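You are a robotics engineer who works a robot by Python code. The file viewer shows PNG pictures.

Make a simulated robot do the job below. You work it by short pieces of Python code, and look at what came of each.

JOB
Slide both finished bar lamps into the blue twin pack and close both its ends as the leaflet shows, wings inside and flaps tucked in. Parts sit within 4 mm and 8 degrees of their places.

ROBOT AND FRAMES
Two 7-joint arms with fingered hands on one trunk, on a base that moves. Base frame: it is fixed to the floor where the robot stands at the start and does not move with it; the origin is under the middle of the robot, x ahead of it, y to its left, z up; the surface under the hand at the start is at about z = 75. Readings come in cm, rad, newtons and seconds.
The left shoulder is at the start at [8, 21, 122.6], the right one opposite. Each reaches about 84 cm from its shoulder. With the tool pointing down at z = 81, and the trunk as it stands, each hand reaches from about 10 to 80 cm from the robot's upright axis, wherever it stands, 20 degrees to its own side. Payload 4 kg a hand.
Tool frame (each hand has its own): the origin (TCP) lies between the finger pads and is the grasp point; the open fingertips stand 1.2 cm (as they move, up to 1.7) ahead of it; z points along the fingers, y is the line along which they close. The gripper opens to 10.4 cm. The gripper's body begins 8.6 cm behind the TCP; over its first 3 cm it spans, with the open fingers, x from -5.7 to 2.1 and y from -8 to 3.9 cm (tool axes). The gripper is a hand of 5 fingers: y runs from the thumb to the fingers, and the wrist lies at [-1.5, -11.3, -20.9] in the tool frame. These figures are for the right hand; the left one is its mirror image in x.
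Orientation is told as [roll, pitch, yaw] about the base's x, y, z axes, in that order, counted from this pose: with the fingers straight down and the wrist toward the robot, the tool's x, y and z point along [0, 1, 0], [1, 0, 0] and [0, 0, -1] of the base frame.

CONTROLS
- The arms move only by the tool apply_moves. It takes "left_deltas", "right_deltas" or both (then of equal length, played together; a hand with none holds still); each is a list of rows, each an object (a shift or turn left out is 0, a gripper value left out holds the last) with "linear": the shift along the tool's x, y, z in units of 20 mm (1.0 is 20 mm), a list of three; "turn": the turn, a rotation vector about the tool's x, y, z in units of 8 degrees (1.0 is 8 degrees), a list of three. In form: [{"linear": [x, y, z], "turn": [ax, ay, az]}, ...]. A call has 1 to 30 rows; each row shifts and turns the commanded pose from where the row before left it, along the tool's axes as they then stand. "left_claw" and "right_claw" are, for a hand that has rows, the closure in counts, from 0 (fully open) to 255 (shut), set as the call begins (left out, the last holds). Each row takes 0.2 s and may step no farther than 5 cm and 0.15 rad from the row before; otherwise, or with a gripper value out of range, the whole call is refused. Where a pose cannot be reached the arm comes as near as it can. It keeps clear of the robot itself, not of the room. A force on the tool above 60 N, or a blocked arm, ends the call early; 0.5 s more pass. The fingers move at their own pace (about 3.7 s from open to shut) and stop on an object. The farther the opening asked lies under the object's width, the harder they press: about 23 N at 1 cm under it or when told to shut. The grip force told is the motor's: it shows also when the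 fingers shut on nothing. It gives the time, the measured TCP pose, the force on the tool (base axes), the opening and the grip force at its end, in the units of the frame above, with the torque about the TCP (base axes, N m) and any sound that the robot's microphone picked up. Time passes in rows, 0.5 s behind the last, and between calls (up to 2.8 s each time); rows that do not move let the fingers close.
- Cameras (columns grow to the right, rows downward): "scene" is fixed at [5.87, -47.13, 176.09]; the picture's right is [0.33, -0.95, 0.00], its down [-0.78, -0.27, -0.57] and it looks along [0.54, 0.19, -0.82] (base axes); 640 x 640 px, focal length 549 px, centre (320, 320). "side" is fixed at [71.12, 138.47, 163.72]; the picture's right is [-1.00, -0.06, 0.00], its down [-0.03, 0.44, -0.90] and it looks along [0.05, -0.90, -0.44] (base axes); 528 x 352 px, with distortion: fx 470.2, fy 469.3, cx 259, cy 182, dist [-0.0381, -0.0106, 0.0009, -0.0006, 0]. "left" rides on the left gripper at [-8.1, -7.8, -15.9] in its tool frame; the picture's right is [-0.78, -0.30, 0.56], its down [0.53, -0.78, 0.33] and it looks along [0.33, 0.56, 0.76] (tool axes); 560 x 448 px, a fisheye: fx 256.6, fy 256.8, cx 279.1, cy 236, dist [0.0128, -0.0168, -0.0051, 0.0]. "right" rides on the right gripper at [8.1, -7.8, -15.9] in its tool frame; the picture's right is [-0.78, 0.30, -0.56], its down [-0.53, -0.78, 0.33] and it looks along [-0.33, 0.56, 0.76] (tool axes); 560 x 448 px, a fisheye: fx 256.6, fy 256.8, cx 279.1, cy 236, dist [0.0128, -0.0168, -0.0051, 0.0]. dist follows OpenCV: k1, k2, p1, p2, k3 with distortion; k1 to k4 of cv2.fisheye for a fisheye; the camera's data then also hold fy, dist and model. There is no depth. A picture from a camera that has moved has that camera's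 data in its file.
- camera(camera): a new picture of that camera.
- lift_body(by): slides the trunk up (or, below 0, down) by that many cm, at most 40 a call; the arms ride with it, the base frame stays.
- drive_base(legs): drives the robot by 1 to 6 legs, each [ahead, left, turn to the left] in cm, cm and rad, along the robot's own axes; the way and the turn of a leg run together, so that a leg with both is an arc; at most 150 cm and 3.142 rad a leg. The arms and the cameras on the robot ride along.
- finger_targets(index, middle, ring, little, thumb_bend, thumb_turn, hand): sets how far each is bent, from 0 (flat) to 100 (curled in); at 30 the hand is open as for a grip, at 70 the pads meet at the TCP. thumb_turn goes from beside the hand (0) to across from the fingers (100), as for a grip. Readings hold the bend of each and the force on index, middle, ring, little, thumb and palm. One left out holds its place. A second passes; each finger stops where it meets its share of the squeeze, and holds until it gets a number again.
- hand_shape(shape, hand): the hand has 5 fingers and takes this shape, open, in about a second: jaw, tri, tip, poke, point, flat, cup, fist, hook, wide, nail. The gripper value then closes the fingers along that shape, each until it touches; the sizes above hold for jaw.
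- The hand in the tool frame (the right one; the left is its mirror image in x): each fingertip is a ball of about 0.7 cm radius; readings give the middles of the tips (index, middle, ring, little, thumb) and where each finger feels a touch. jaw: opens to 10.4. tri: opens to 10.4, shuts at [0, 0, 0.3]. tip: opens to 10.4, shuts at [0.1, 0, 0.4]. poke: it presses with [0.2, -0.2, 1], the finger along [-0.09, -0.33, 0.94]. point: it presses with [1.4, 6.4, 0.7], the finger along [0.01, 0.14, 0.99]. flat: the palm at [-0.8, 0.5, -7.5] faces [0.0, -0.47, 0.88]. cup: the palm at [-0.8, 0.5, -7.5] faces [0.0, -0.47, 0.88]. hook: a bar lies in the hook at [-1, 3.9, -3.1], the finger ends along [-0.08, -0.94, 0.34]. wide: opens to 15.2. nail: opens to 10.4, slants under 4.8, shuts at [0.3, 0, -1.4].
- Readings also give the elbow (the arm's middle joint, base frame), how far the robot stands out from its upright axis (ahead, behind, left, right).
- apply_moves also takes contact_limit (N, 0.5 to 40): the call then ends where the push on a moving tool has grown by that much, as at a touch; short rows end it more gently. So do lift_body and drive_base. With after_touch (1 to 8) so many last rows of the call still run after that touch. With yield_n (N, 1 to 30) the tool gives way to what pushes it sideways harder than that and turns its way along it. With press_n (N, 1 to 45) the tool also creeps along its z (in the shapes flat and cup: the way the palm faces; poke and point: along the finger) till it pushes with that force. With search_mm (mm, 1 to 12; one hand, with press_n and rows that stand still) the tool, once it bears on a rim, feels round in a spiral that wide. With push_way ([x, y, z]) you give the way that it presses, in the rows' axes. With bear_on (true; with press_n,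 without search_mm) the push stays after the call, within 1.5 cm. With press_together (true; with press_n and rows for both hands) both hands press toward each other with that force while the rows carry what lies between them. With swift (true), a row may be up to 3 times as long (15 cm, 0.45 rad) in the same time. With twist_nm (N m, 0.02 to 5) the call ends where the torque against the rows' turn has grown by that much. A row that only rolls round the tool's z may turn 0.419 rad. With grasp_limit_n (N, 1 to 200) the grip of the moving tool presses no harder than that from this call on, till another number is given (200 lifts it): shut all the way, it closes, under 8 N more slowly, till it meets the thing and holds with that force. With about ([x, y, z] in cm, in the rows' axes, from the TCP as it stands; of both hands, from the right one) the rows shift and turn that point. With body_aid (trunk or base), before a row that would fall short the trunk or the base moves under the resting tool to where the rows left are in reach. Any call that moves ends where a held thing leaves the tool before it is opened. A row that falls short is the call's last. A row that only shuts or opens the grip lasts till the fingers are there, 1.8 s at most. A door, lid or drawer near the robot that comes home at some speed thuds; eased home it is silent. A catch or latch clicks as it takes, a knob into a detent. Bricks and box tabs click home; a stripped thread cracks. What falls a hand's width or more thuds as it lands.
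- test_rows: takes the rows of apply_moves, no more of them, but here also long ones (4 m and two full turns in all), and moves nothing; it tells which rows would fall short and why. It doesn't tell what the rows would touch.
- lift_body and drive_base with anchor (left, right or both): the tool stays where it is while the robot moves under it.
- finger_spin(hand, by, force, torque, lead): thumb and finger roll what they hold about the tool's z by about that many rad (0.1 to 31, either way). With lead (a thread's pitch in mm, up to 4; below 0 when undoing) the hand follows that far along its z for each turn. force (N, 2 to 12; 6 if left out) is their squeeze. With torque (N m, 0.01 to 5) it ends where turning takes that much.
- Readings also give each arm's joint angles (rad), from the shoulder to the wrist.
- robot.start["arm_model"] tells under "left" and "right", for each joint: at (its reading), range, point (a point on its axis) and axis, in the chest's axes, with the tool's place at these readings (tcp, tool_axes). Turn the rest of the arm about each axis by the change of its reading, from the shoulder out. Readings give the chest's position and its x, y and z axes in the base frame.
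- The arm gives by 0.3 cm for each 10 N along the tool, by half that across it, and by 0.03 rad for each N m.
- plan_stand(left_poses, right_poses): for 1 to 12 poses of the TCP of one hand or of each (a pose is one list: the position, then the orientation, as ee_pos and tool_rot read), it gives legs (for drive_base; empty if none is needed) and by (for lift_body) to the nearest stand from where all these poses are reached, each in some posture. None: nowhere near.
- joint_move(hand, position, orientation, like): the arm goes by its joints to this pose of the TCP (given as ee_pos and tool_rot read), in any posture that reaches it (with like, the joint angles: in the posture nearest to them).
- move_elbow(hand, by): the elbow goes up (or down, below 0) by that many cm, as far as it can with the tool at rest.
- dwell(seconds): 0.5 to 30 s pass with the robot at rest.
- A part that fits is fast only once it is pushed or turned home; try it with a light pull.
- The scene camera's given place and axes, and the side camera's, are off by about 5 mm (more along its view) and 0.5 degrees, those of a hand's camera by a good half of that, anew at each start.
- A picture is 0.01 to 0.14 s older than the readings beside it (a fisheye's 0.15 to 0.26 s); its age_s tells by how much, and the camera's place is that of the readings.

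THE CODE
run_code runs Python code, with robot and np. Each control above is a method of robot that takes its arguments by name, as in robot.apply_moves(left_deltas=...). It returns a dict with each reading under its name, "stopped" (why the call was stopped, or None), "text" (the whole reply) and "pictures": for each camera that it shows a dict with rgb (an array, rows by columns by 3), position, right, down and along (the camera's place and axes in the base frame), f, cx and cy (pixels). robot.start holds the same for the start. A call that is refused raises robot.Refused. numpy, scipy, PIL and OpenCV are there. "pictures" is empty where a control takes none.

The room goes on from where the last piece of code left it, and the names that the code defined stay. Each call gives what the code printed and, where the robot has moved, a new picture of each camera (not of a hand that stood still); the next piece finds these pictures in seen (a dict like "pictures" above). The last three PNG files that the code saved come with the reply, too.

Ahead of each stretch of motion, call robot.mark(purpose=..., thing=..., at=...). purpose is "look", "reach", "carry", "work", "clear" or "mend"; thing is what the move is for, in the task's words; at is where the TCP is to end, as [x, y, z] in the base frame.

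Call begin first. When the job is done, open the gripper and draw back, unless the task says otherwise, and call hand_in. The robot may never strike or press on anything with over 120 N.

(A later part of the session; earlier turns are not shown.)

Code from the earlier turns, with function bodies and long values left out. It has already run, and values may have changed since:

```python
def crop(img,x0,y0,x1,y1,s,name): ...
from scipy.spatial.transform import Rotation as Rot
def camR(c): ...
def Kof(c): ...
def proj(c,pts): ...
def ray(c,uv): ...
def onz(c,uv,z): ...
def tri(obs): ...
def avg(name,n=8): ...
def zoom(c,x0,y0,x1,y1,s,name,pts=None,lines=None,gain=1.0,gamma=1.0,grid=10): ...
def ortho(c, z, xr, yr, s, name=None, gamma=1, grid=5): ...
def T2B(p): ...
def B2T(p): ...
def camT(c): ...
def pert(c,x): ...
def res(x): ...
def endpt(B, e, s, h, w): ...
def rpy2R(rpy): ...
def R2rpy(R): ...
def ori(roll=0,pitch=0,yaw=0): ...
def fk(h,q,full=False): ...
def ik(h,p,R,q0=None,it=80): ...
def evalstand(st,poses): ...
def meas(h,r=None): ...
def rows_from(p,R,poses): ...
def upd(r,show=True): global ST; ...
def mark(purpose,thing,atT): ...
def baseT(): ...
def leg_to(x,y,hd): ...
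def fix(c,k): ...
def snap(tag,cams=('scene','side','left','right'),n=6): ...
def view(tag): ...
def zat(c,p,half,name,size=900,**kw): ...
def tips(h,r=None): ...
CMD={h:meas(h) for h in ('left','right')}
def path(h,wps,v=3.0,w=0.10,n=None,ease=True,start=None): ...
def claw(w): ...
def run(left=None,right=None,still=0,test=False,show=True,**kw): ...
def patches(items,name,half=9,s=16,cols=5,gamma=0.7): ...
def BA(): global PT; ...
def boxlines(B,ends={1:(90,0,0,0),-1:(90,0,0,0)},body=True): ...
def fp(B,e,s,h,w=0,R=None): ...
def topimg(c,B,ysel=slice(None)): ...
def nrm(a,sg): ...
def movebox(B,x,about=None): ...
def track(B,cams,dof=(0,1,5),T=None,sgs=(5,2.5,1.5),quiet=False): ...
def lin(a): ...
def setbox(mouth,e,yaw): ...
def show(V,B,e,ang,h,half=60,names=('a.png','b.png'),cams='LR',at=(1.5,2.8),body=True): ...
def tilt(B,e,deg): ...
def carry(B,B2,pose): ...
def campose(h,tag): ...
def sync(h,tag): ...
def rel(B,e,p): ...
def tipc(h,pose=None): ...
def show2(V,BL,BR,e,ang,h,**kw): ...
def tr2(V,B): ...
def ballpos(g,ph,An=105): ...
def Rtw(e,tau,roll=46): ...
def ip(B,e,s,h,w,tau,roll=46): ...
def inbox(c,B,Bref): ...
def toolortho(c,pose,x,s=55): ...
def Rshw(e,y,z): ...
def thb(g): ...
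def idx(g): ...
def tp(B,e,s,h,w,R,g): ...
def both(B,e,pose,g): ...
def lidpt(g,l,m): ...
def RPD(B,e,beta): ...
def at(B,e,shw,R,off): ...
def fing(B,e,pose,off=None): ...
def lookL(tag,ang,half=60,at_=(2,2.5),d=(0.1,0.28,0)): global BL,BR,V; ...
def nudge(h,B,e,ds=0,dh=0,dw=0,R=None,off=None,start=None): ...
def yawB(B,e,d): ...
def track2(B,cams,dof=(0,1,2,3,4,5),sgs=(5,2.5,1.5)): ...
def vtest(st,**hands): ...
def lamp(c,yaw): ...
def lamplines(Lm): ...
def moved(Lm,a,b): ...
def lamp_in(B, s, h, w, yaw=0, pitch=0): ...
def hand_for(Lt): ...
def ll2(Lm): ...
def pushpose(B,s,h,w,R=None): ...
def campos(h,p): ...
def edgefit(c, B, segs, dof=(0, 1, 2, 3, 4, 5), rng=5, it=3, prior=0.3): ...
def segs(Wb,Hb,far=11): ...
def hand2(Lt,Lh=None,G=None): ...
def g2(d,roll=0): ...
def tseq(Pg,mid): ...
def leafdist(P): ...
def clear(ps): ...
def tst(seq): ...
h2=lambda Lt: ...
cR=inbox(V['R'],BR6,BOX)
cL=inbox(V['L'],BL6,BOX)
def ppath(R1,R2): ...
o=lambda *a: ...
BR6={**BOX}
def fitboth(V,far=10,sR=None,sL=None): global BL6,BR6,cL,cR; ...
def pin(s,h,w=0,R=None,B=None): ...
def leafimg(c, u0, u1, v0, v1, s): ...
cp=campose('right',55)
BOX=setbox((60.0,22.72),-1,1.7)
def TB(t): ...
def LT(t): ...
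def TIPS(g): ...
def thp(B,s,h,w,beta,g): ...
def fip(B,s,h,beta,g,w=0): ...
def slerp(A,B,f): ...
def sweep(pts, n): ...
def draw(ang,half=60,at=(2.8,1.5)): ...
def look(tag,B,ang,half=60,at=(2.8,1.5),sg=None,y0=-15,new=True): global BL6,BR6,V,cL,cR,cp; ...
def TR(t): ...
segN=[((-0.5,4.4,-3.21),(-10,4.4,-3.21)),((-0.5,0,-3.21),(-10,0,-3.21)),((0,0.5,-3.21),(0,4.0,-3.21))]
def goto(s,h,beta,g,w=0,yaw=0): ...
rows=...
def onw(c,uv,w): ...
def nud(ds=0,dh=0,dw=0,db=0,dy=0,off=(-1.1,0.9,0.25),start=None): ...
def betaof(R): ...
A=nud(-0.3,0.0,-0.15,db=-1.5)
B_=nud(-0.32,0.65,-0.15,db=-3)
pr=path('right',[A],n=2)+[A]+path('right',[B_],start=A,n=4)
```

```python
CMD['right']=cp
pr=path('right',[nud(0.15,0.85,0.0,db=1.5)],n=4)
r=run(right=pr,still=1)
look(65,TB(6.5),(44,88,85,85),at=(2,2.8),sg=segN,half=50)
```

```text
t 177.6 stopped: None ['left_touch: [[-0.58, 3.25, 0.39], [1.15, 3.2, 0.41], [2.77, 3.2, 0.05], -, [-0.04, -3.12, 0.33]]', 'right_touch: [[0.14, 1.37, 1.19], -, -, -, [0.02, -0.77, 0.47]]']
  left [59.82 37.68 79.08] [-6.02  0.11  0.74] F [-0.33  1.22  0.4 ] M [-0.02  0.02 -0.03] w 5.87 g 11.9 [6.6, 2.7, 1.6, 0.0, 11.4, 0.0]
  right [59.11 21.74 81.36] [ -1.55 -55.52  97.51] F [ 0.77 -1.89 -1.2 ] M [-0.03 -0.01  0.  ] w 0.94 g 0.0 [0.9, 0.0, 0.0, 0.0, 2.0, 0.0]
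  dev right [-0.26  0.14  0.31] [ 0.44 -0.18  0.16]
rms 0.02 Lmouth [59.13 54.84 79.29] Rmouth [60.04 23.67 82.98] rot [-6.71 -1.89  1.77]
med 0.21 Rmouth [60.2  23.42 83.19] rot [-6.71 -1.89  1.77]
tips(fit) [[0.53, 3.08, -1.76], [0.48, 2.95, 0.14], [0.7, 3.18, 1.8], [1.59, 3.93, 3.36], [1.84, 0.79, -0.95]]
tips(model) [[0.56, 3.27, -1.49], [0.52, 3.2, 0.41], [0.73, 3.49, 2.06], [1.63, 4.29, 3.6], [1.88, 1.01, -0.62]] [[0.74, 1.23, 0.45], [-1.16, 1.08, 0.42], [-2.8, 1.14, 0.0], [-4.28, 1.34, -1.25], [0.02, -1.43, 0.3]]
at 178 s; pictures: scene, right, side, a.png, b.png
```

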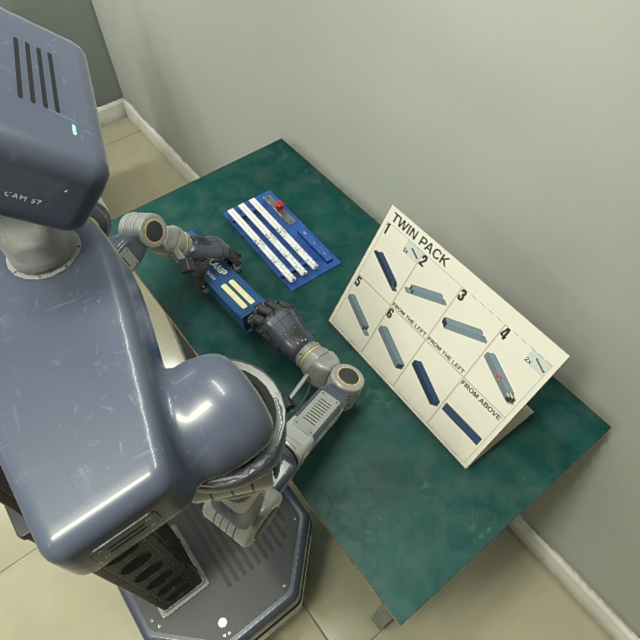

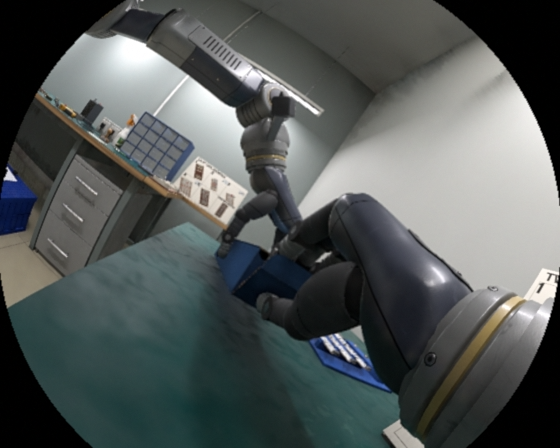

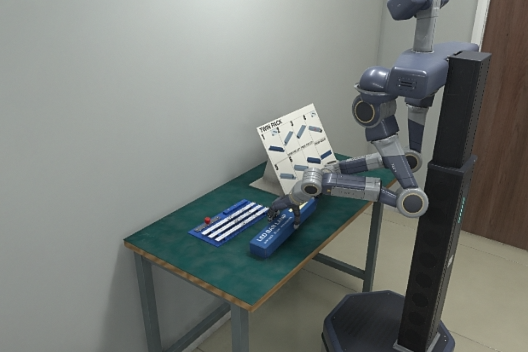

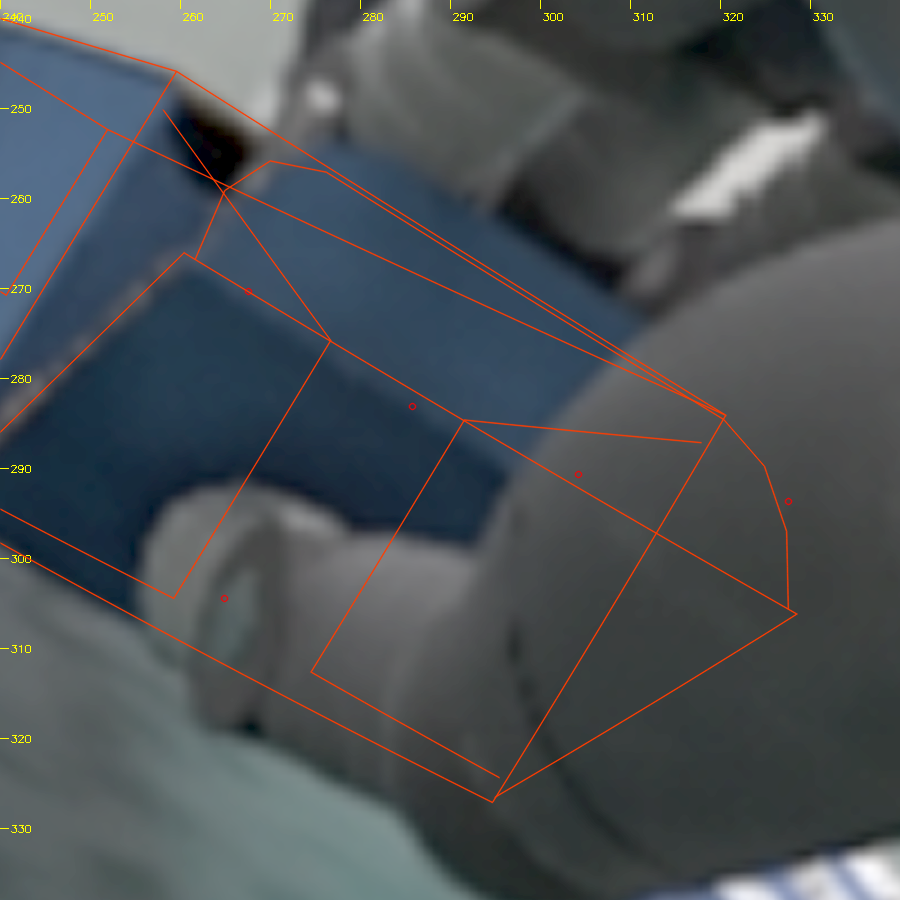

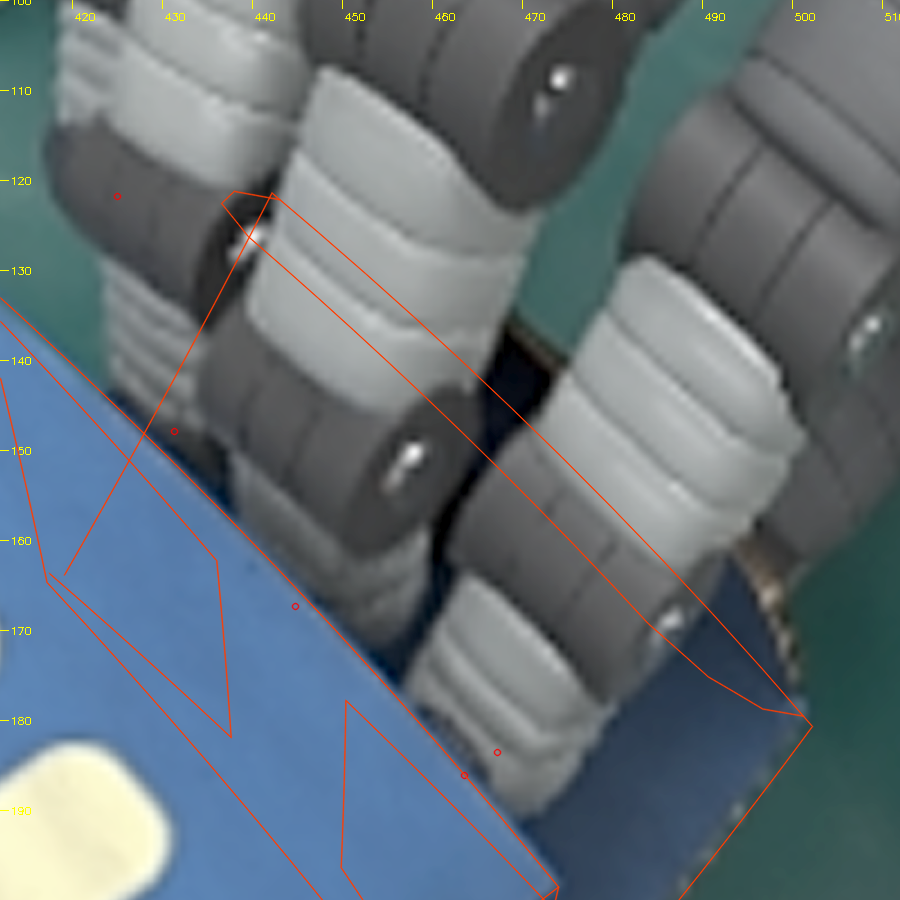

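```python
CMD['right']=cp
def fg(s,h,g,db=0,dy=0,w=0):
    R=nud(db=db,dy=dy)[1]; return (endpt(BR6,-1,s,h,w)-R@(TIPS(g)[0]+TIPS(g)[2])/2,R)
pr=[fg(0.98,3.9,1.45,0.5,-0.5),fg(1.08,4.7,1.95,1,-1),fg(1.12,5.35,2.35,1.5,-1.5)]
for a,g in zip(pr,(1.45,1.95,2.35)):
    t=rel(BR6,-1,a[0]+a[1]@TIPS(g)[4]); print(t,((t[0]-0.15)-(t[1]-0.08))*0.707)
r=run(right=pr,right_claw=claw(2.35),still=1)
look(66,TB(6.3),(44,88,80,80),at=(2,3.2),sg=segN,half=50)
```

```text
[ 2.34  1.31 -1.  ] 0.6799334507786159
[ 2.69  1.68 -1.01] 0.6658317489355738
[ 2.95  2.   -1.01] 0.6214290481759813
t 178.9 stopped: None ['left_touch: [[-0.58, 3.35, 0.38], [1.17, 3.21, 0.4], [2.84, 3.2, 0.09], -, [0.0, -3.25, 0.28]]', 'right_touch: [-, -, -, -, [-0.04, -1.35, 0.49]]']
  left [59.73 37.49 79.17] [-6.02  0.11  0.68] F [-0.36  0.36 -1.3 ] M [ 0.04  0.01 -0.05] w 5.87 g 11.9 [6.4, 2.8, 1.5, 0.1, 11.2, 0.0]
  right [58.97 20.96 83.04] [ -1.49 -54.03  96.2 ] F [ 0.66 -0.28 -0.1 ] M [-0.03  0.03 -0.01] w 2.69 g 0.1 [0.0, 0.0, 0.0, 0.0, 0.5, 0.0]
  dev right [-0.29 -0.1   0.19] [0.02 0.07 0.32]
rms 0.02 Lmouth [58.95 54.89 79.37] Rmouth [59.98 23.69 82.77] rot [-6.18 -1.91  1.98]
med 0.17 Rmouth [60.27 23.44 82.98] rot [-6.18 -1.91  1.98]
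tips(fit) [[1.22, 5.61, -1.76], [1.15, 5.54, -0.02], [1.37, 5.74, 1.69], [2.22, 6.48, 3.2], [3.32, 2.13, -1.02]]
tips(model) [[1.21, 5.7, -1.5], [1.14, 5.69, 0.24], [1.35, 5.94, 1.94], [2.19, 6.72, 3.43], [3.3, 2.24, -0.64]] [[0.61, 1.94, 0.4], [-1.13, 1.88, 0.4], [-2.82, 1.92, 0.02], [-4.27, 2.11, -1.16], [-0.05, -2.14, 0.27]]
at 179 s; pictures: scene, right, side, a.png, b.png
```

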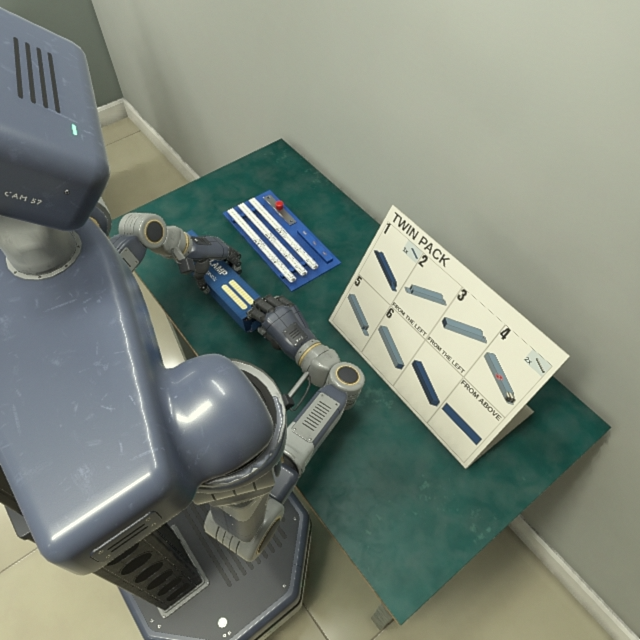

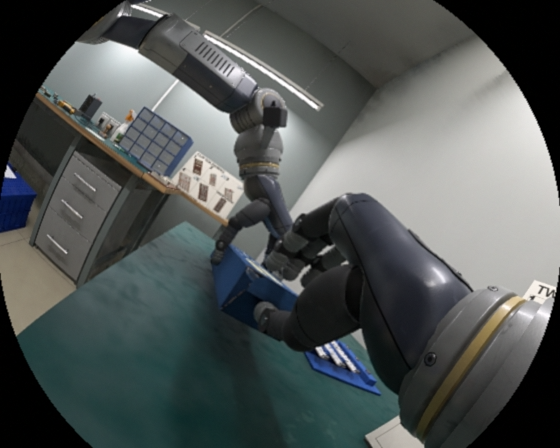

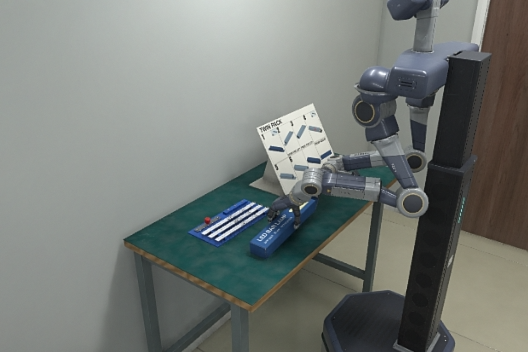

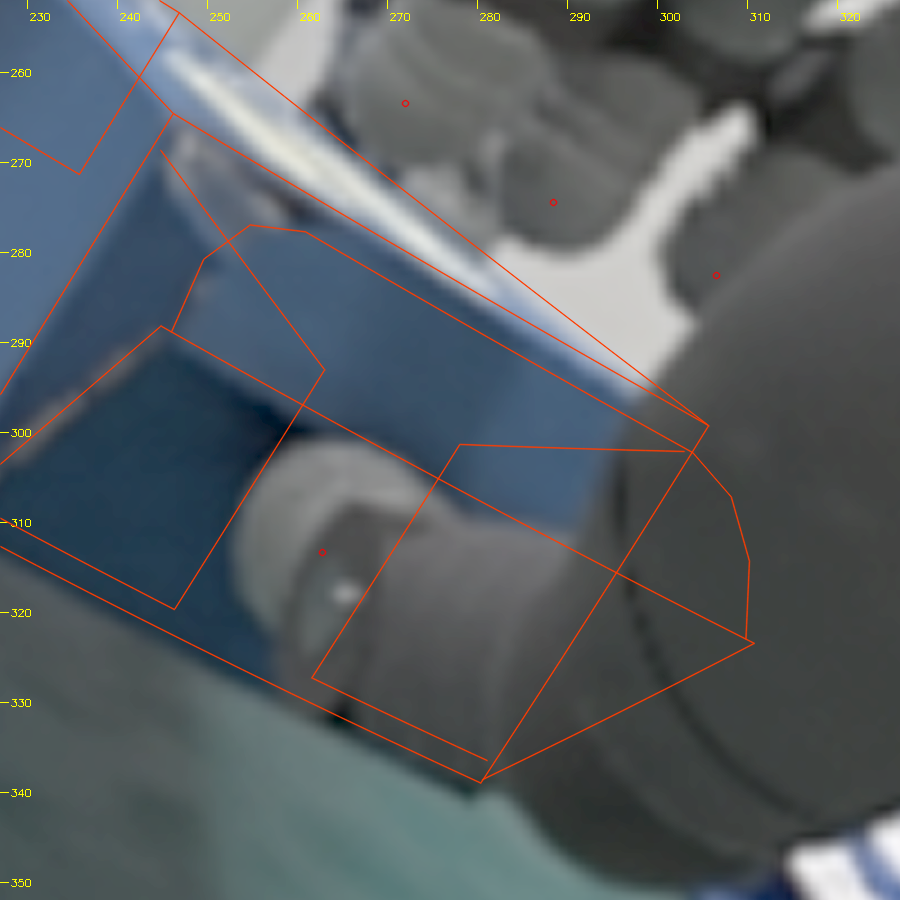

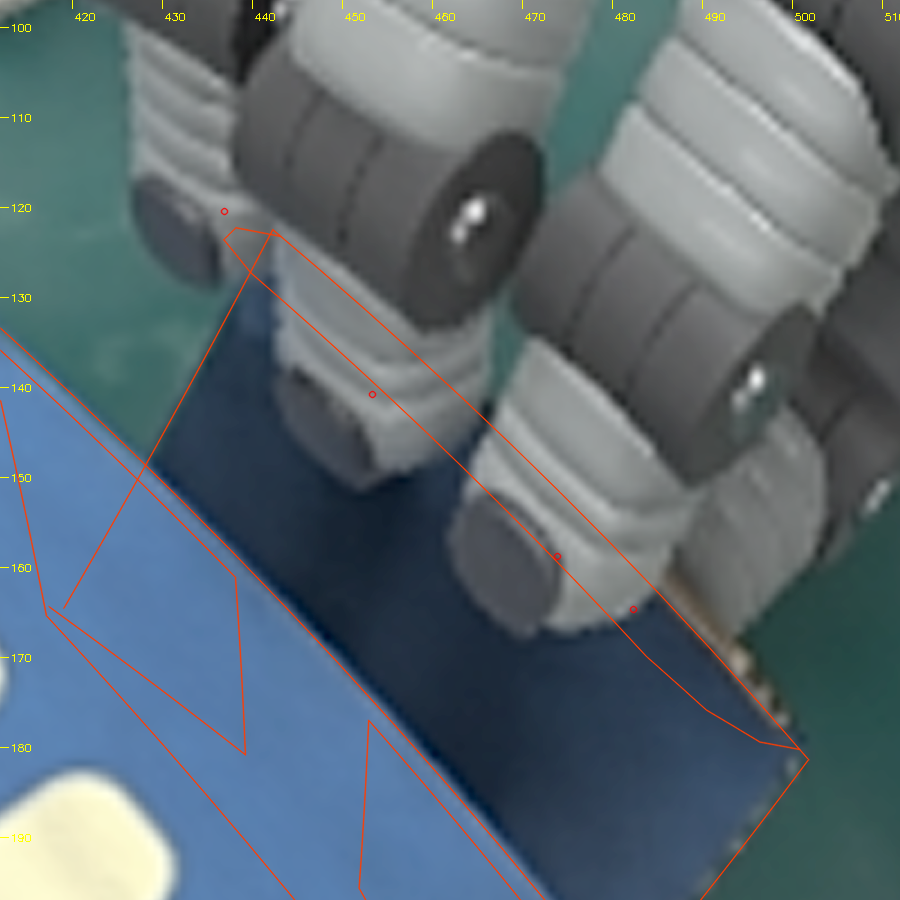

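```python
CMD['right']=cp
TH=np.array([-0.05,-2.1,0.27])
def tg(s,h,db=0,dy=0,w=-1.0,th=None):
    R=nud(db=db,dy=dy)[1]; return (endpt(BR6,-1,s,h,w)-R@(TH if th is None else np.array(th)),R)
print(betaof(cp[1]))
pr=[tg(0.15+3.72*np.cos(np.radians(a)),0.08+3.72*np.sin(np.radians(a)),-4.5*f,-1.5*f) for a,f in ((36,.15),(41.5,.45),(47,.75),(51.5,1))]
r=run(right=pr,still=1)
segT=segN+[((-0.5,4.4,3.21),(-10,4.4,3.21))]
look(67,TB(6.2),(28,79,85,85),at=(1.5,3.5),sg=segN,half=45)
```

```text
29.74069325383733
t 180.1 stopped: None ['left_touch: [[-0.62, 3.33, 0.4], [1.1, 3.19, 0.4], [2.81, 3.26, 0.11], -, [0.01, -3.19, 0.31]]', 'right_touch: [-, -, -, -, [0.06, -1.4, 0.76]]']
  left [59.74 37.5  79.19] [-6.02  0.11  0.68] F [ 0.42 -0.09 -1.5 ] M [-0.01  0.03 -0.01] w 5.87 g 12.1 [6.6, 2.9, 1.5, 0.0, 11.0, 0.1]
  right [59.06 21.75 83.74] [ -2.64 -58.38  95.57] F [0.11 0.55 0.4 ] M [-0.01  0.01  0.  ] w 2.43 g 0.0 [0.1, 0.0, 0.0, 0.1, 0.4, 0.0]
  dev right [-0.19  0.09 -0.01] [-0.11 -0.19 -0.43]
rms 0.02 Lmouth [58.96 54.89 79.34] Rmouth [60.  23.7 82.8] rot [-6.3  -1.89  2.  ]
med 0.21 Rmouth [60.35 23.45 82.99] rot [-6.3  -1.89  2.  ]
tips(fit) [[0.56, 6.51, -1.7], [0.55, 6.45, 0.04], [0.84, 6.64, 1.73], [1.8, 7.31, 3.21], [2.29, 3.11, -1.07]]
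tips(model) [[0.53, 6.67, -1.4], [0.51, 6.66, 0.34], [0.79, 6.91, 2.03], [1.74, 7.62, 3.49], [2.26, 3.29, -0.65]] [[0.61, 1.94, 0.4], [-1.13, 1.88, 0.4], [-2.82, 1.92, 0.02], [-4.27, 2.11, -1.16], [0.0, -1.88, 0.27]]
at 180 s; pictures: scene, right, side, a.png, b.png
```

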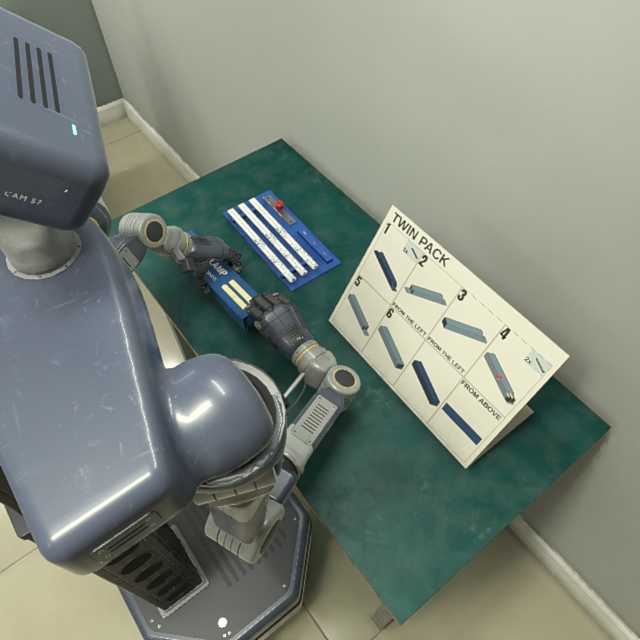

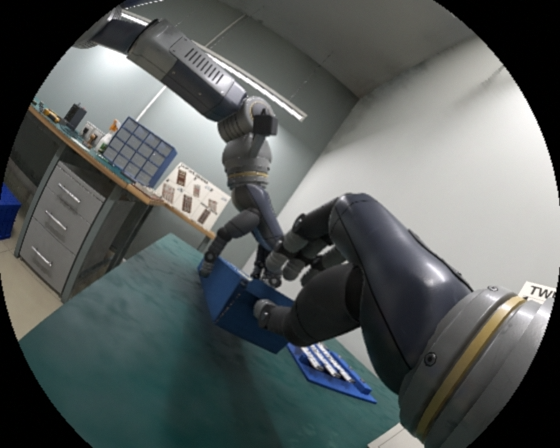

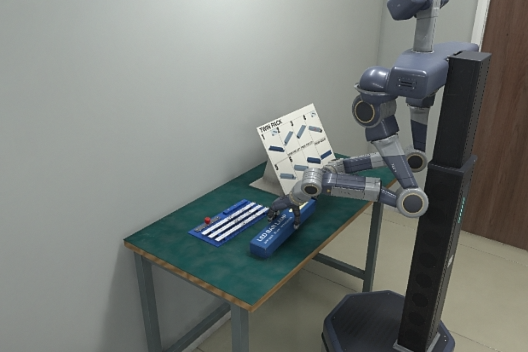

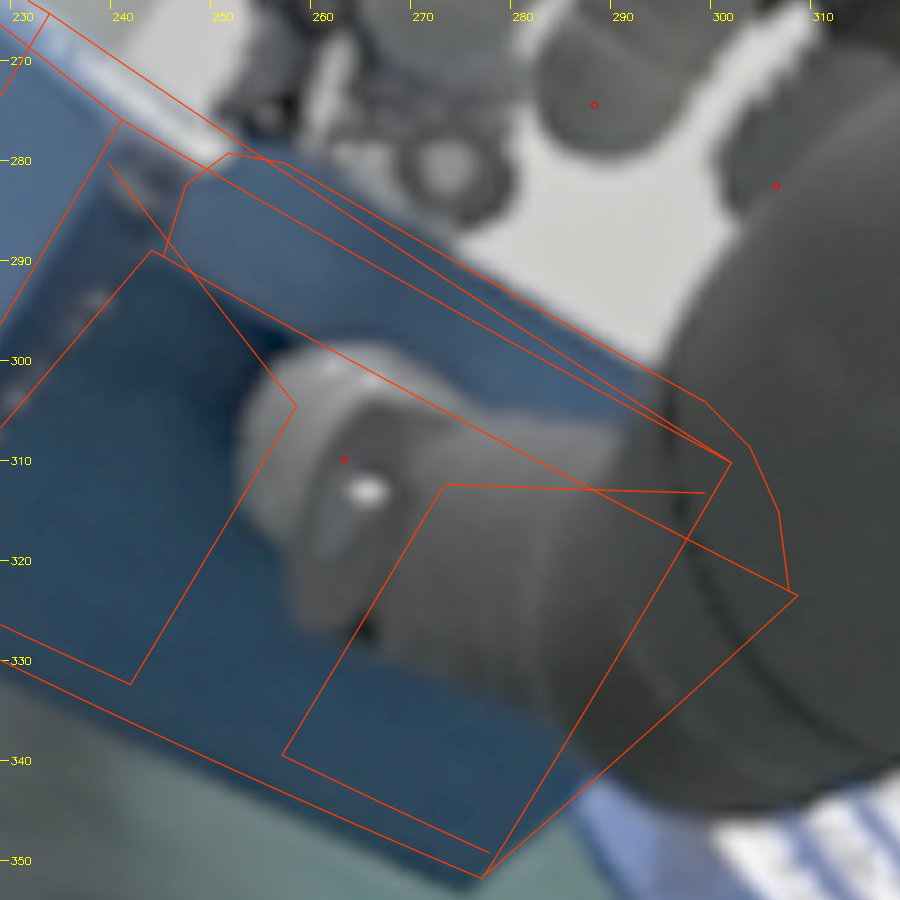

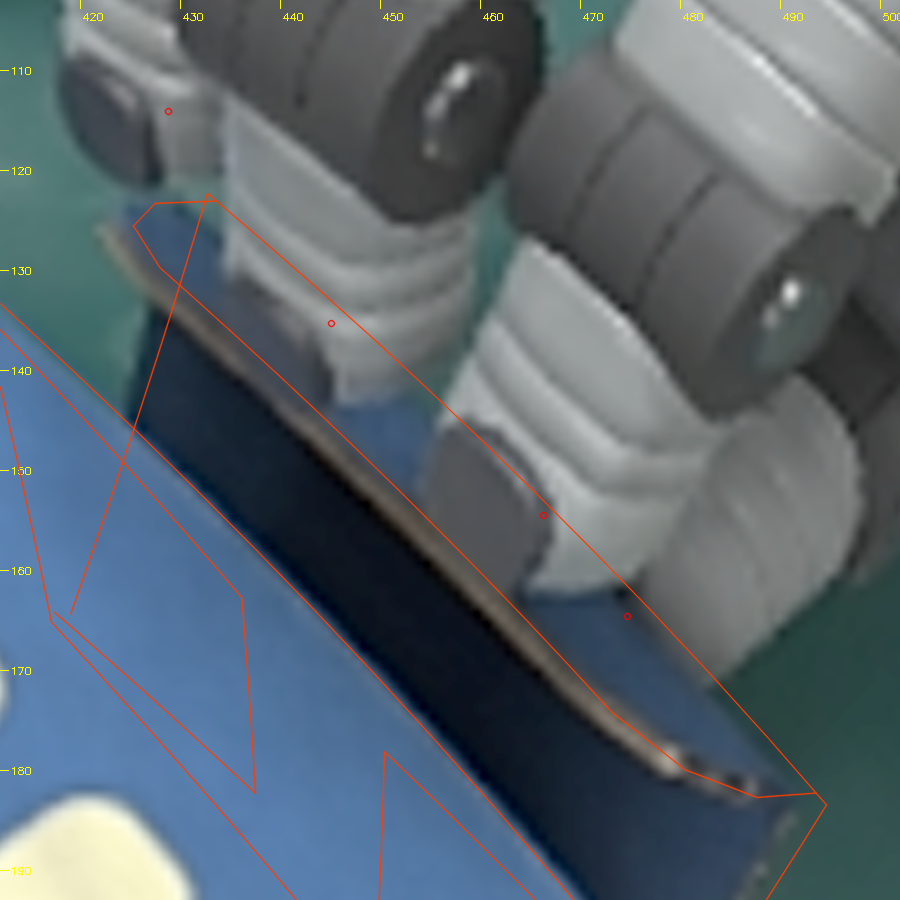

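```python
CMD['right']=cp
pr=[]
for f,g in ((0.28,1.9),(0.58,1.35),(0.86,0.85),(1,0.65)):
    pr.append(tg(2.29-0.05*f,3.11-0.27*f,th=(0,-0.7-g/2,0.28)))
print(rel(BR6,-1,pr[-1][0]+pr[-1][1]@[-1.1,1.02,0.4]))
r=run(right=pr,right_claw=claw(0.65),still=1)
look(68,TB(6.2),(26,108,85,85),at=(1.5,3.5),sg=segN,half=45)
```

```text
[1.24 4.63 0.09]
t 181.6 stopped: None ['left_touch: [[-0.5, 3.23, 0.4], [1.01, 3.21, 0.45], [2.73, 3.23, 0.05], -, [0.02, -3.27, 0.24]]', 'right_touch: [-, -, -, -, [0.03, -0.27, 0.55]]']
  left [59.74 37.5  79.18] [-6.02  0.11  0.74] F [-0.36 -0.36 -2.5 ] M [-0.03 -0.04  0.  ] w 5.87 g 11.6 [6.7, 2.8, 1.4, 0.0, 11.0, 0.0]
  right [59.12 21.53 82.87] [ -2.58 -58.33  95.51] F [ 0.19 -0.11  0.6 ] M [-0.03  0.01 -0.03] w 1.06 g 4.7 [0.4, 0.0, 0.0, 0.0, 0.6, 0.1]
  dev right [-0.31  0.22  0.2 ] [-0.09  0.05 -0.02]
rms 0.02 Lmouth [58.91 54.88 79.35] Rmouth [60.04 23.69 82.77] rot [-6.21 -1.95  2.18]
med 0.12 Rmouth [60.43 23.44 82.86] rot [-6.21 -1.95  2.18]
tips(fit) [[1.34, 4.69, -1.7], [1.26, 4.78, -0.06], [1.62, 4.63, 1.67], [2.59, 5.16, 3.19], [2.25, 2.92, -1.05]]
tips(model) [[1.31, 4.72, -1.24], [1.21, 4.85, 0.39], [1.56, 4.77, 2.13], [2.53, 5.34, 3.64], [2.21, 2.97, -0.53]] [[0.61, 1.01, 0.29], [-1.03, 1.12, 0.3], [-2.75, 0.83, 0.0], [-4.25, 0.88, -1.14], [-0.03, -0.98, 0.22]]
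at 182 s; pictures: scene, right, side, a.png, b.png
```

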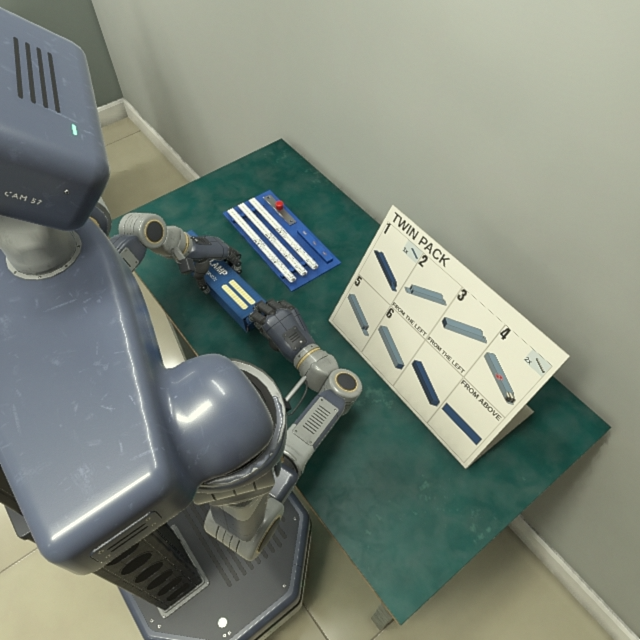

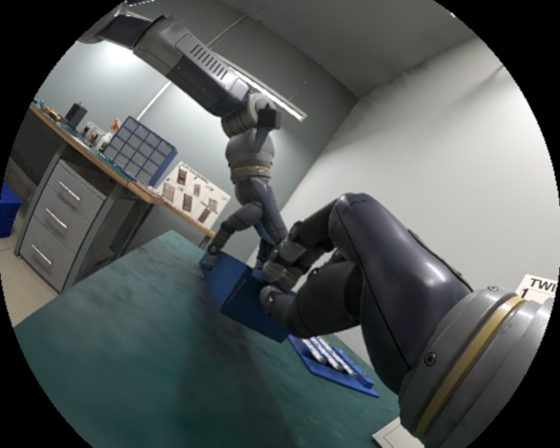

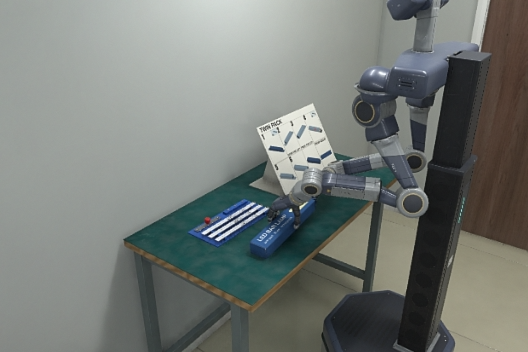

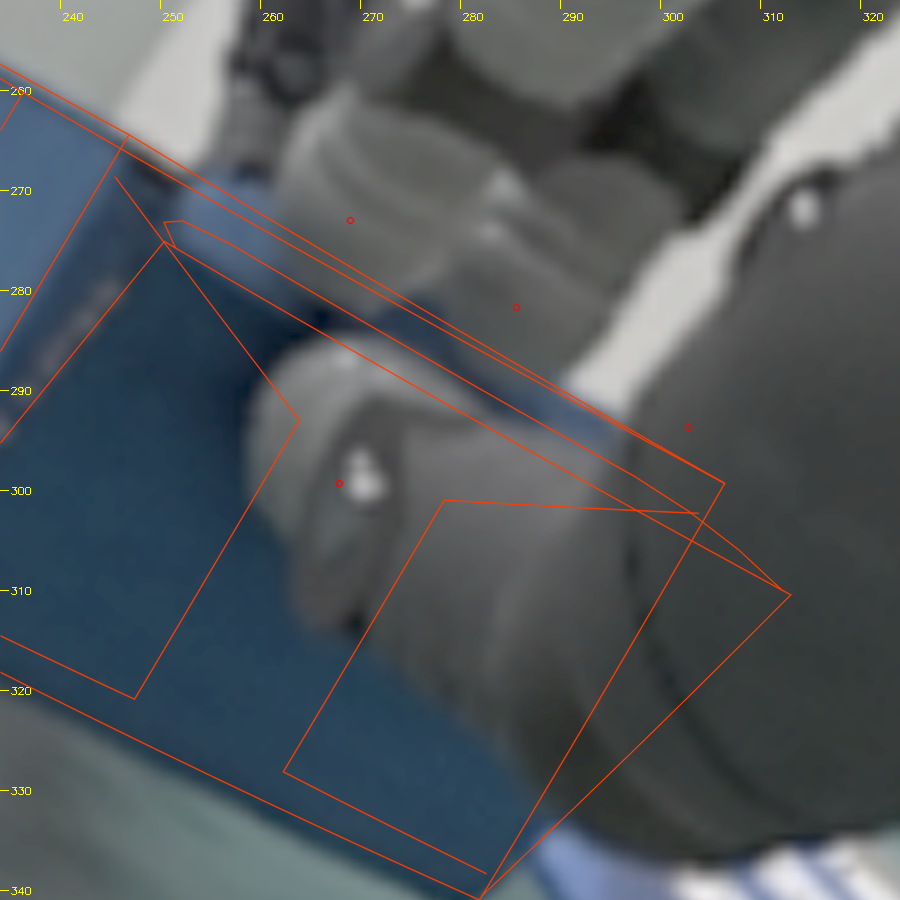

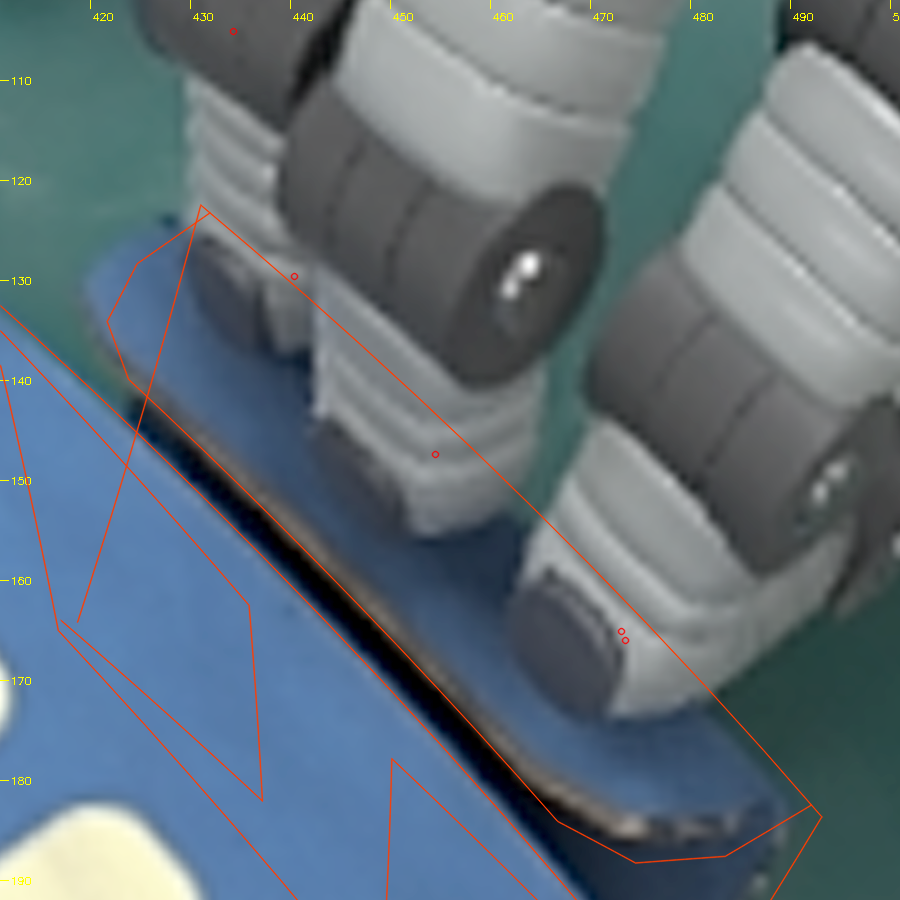

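```python
CMD['right']=cp
r=run(right=path('right',[nud(-0.05,-0.36)],n=2),still=1)
look(69,TB(6.1),(24,105,85,85),at=(1.2,3.7),sg=segN,half=40)
zat(cR,endpt(BOX,-1,0.8,4.0,-2.3),16,'c.png',gamma=0.5,size=700)
```

```text
t 182.9 stopped: None ['left_touch: [[-0.53, 3.35, 0.4], [1.19, 3.13, 0.4], [2.83, 3.23, 0.1], -, [0.0, -3.22, 0.31]]', 'right_touch: [[0.6, 0.34, 0.66], -, -, -, [-0.04, -0.26, 0.69]]']
  left [59.74 37.51 79.13] [-6.02  0.11  0.74] F [-0.39  0.58 -4.  ] M [ 0.01 -0.02  0.02] w 5.87 g 12.5 [6.9, 2.7, 1.2, 0.1, 10.7, 0.0]
  right [59.2  21.46 82.53] [ -2.46 -58.33  95.51] F [-0.06 -1.36  0.7 ] M [ 0.02 -0.01  0.01] w 0.53 g 1.1 [0.4, 0.0, 0.1, 0.1, 0.7, 0.0]
  dev right [-0.26  0.12  0.34] [-0.    0.04  0.02]
rms 0.02 Lmouth [58.83 54.87 79.52] Rmouth [60.09 23.64 82.52] rot [-5.44 -2.01  2.39]
med 0.02 Rmouth [60.33 23.39 82.68] rot [-5.44 -2.01  2.39]
tips(fit) [[1.33, 4.44, -1.73], [1.3, 4.64, -0.01], [1.71, 4.39, 1.7], [2.64, 4.98, 3.17], [2.07, 3.2, -1.09]]
tips(model) [[1.33, 4.31, -1.37], [1.28, 4.58, 0.34], [1.67, 4.39, 2.06], [2.59, 5.01, 3.52], [2.05, 3.1, -0.68]] [[0.64, 0.74, 0.34], [-1.08, 0.94, 0.25], [-2.78, 0.54, -0.04], [-4.23, 0.66, -1.16], [0.0, -0.69, 0.21]]
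at 183 s; pictures: scene, right, side, a.png, b.png, c.png
```

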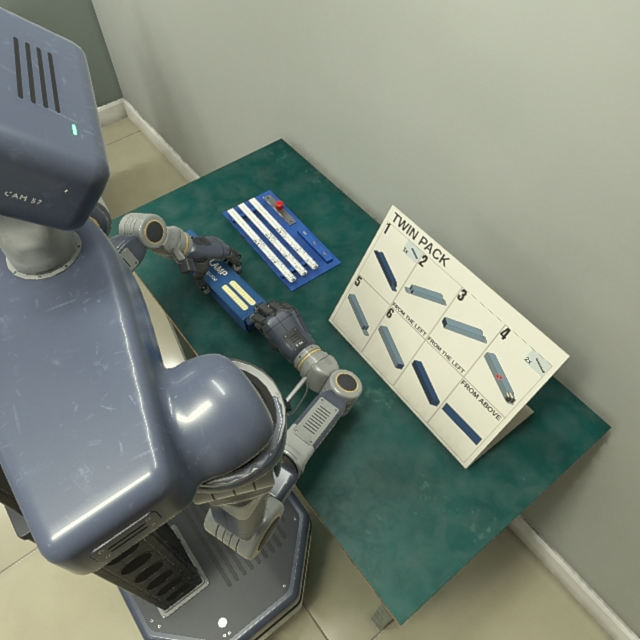

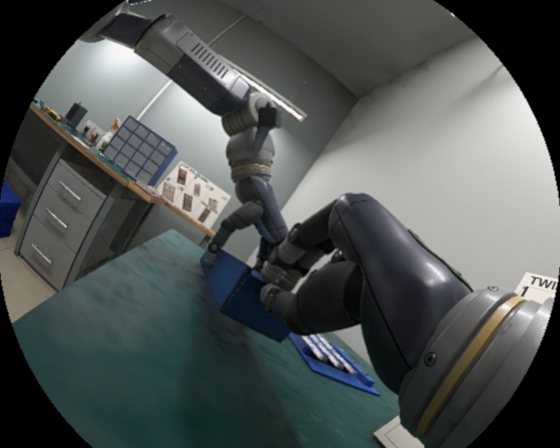

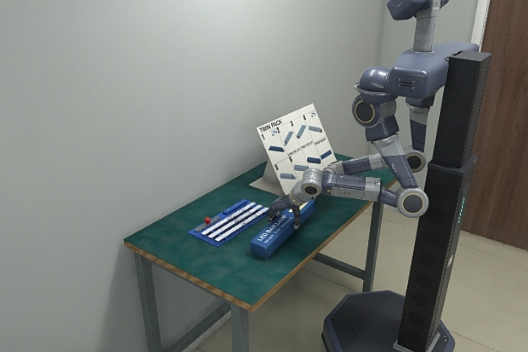

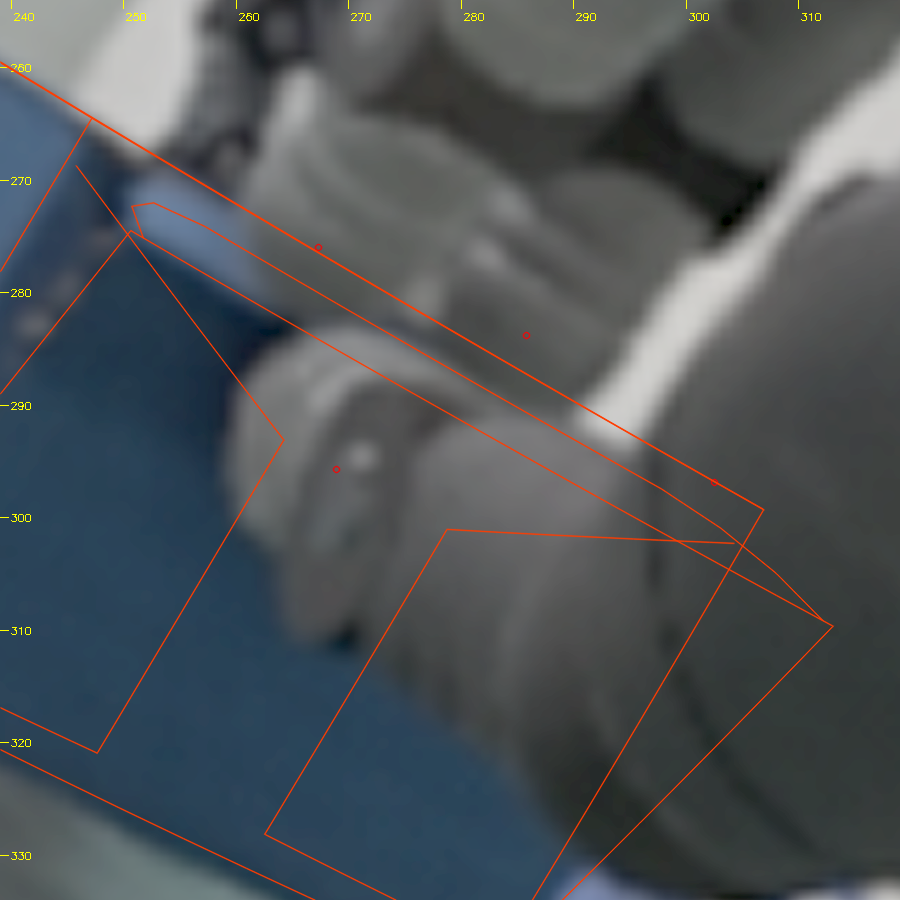

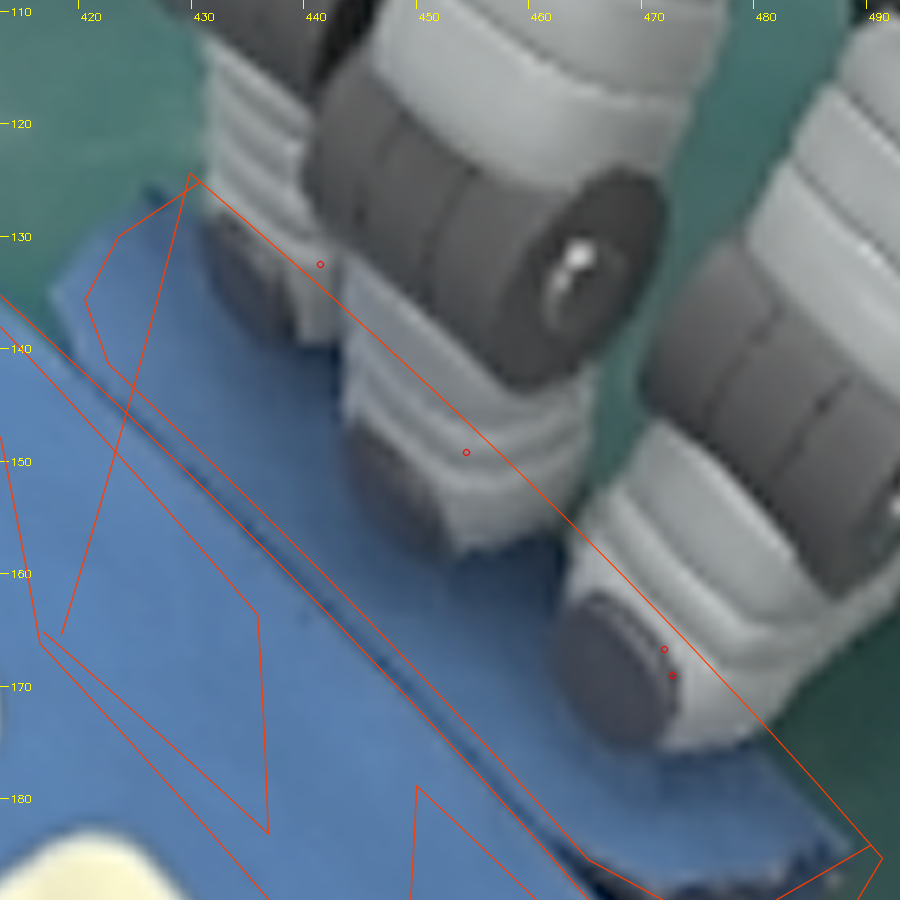

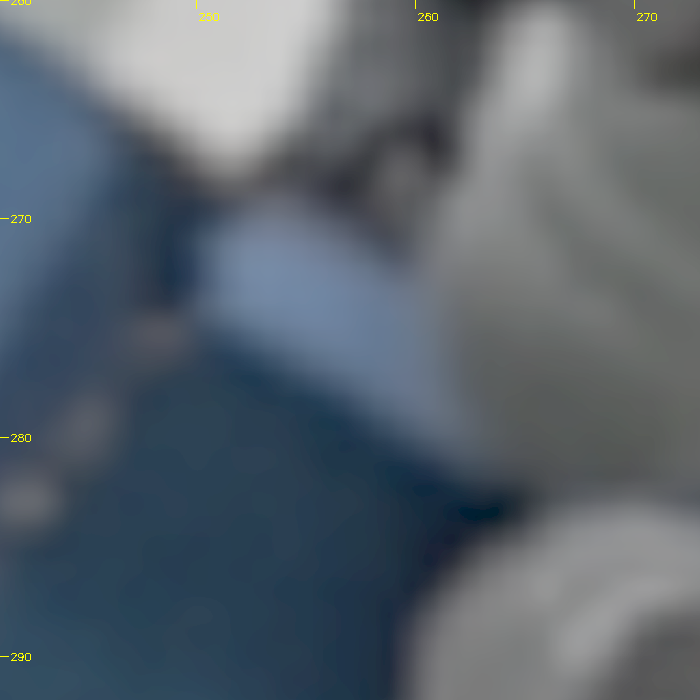

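```python
CMD['right']=cp
r=run(right=path('right',[nud(0.03,-0.14,db=7,dy=2.5,off=(0.3,0.1,0.3))],n=3),still=1)
look(70,TB(5.8),(23,108,85,85),at=(1.2,3.7),sg=segN,half=40)
zat(cR,endpt(BOX,-1,0.8,4.0,-2.3),16,'c.png',gamma=0.5,size=700)
```

```text
t 183.7 stopped: stopped in row 3 (right hand): the held thing left the tool; the commanded pose is now the measured one ['left_touch: [[-0.54, 3.32, 0.46], [1.05, 3.16, 0.44], [2.82, 3.18, 0.04], -, [-0.05, -3.22, 0.31]]']
  left [59.74 37.51 79.13] [-6.02  0.11  0.74] F [ 0.61  0.16 -4.2 ] M [ 0.02  0.06 -0.02] w 5.88 g 11.7 [6.1, 2.8, 1.6, 0.0, 10.5, 0.0]
  right [59.12 21.45 82.3 ] [ -1.72 -52.77  96.83] F [ 0.58 -1.06  0.4 ] M [ 0.02 -0.02  0.03] w 0.48 g 0.1 [0.2, 0.2, 0.0, 0.0, 0.2, 0.0]
  dev right [-0.24  0.11  0.05] [ 1.45  0.06 -0.31]
rms 0.02 Lmouth [58.84 54.86 79.46] Rmouth [60.11 23.64 82.6 ] rot [-5.69 -1.94  2.43]
med 0.20 Rmouth [60.46 23.39 82.65] rot [-5.69 -1.94  2.43]
tips(fit) [[1.2, 4.4, -1.74], [1.15, 4.44, -0.05], [1.31, 4.65, 1.72], [2.34, 5.37, 3.18], [2.29, 2.8, -1.1]]
tips(model) [[1.17, 4.43, -1.25], [1.1, 4.52, 0.44], [1.24, 4.79, 2.21], [2.26, 5.56, 3.65], [2.26, 2.84, -0.54]] [[0.6, 0.95, 0.41], [-1.09, 0.98, 0.35], [-2.85, 1.04, 0.02], [-4.25, 1.09, -1.3], [0.0, -1.0, 0.28]]
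at 184 s; pictures: scene, right, side, a.png, b.png, c.png
```

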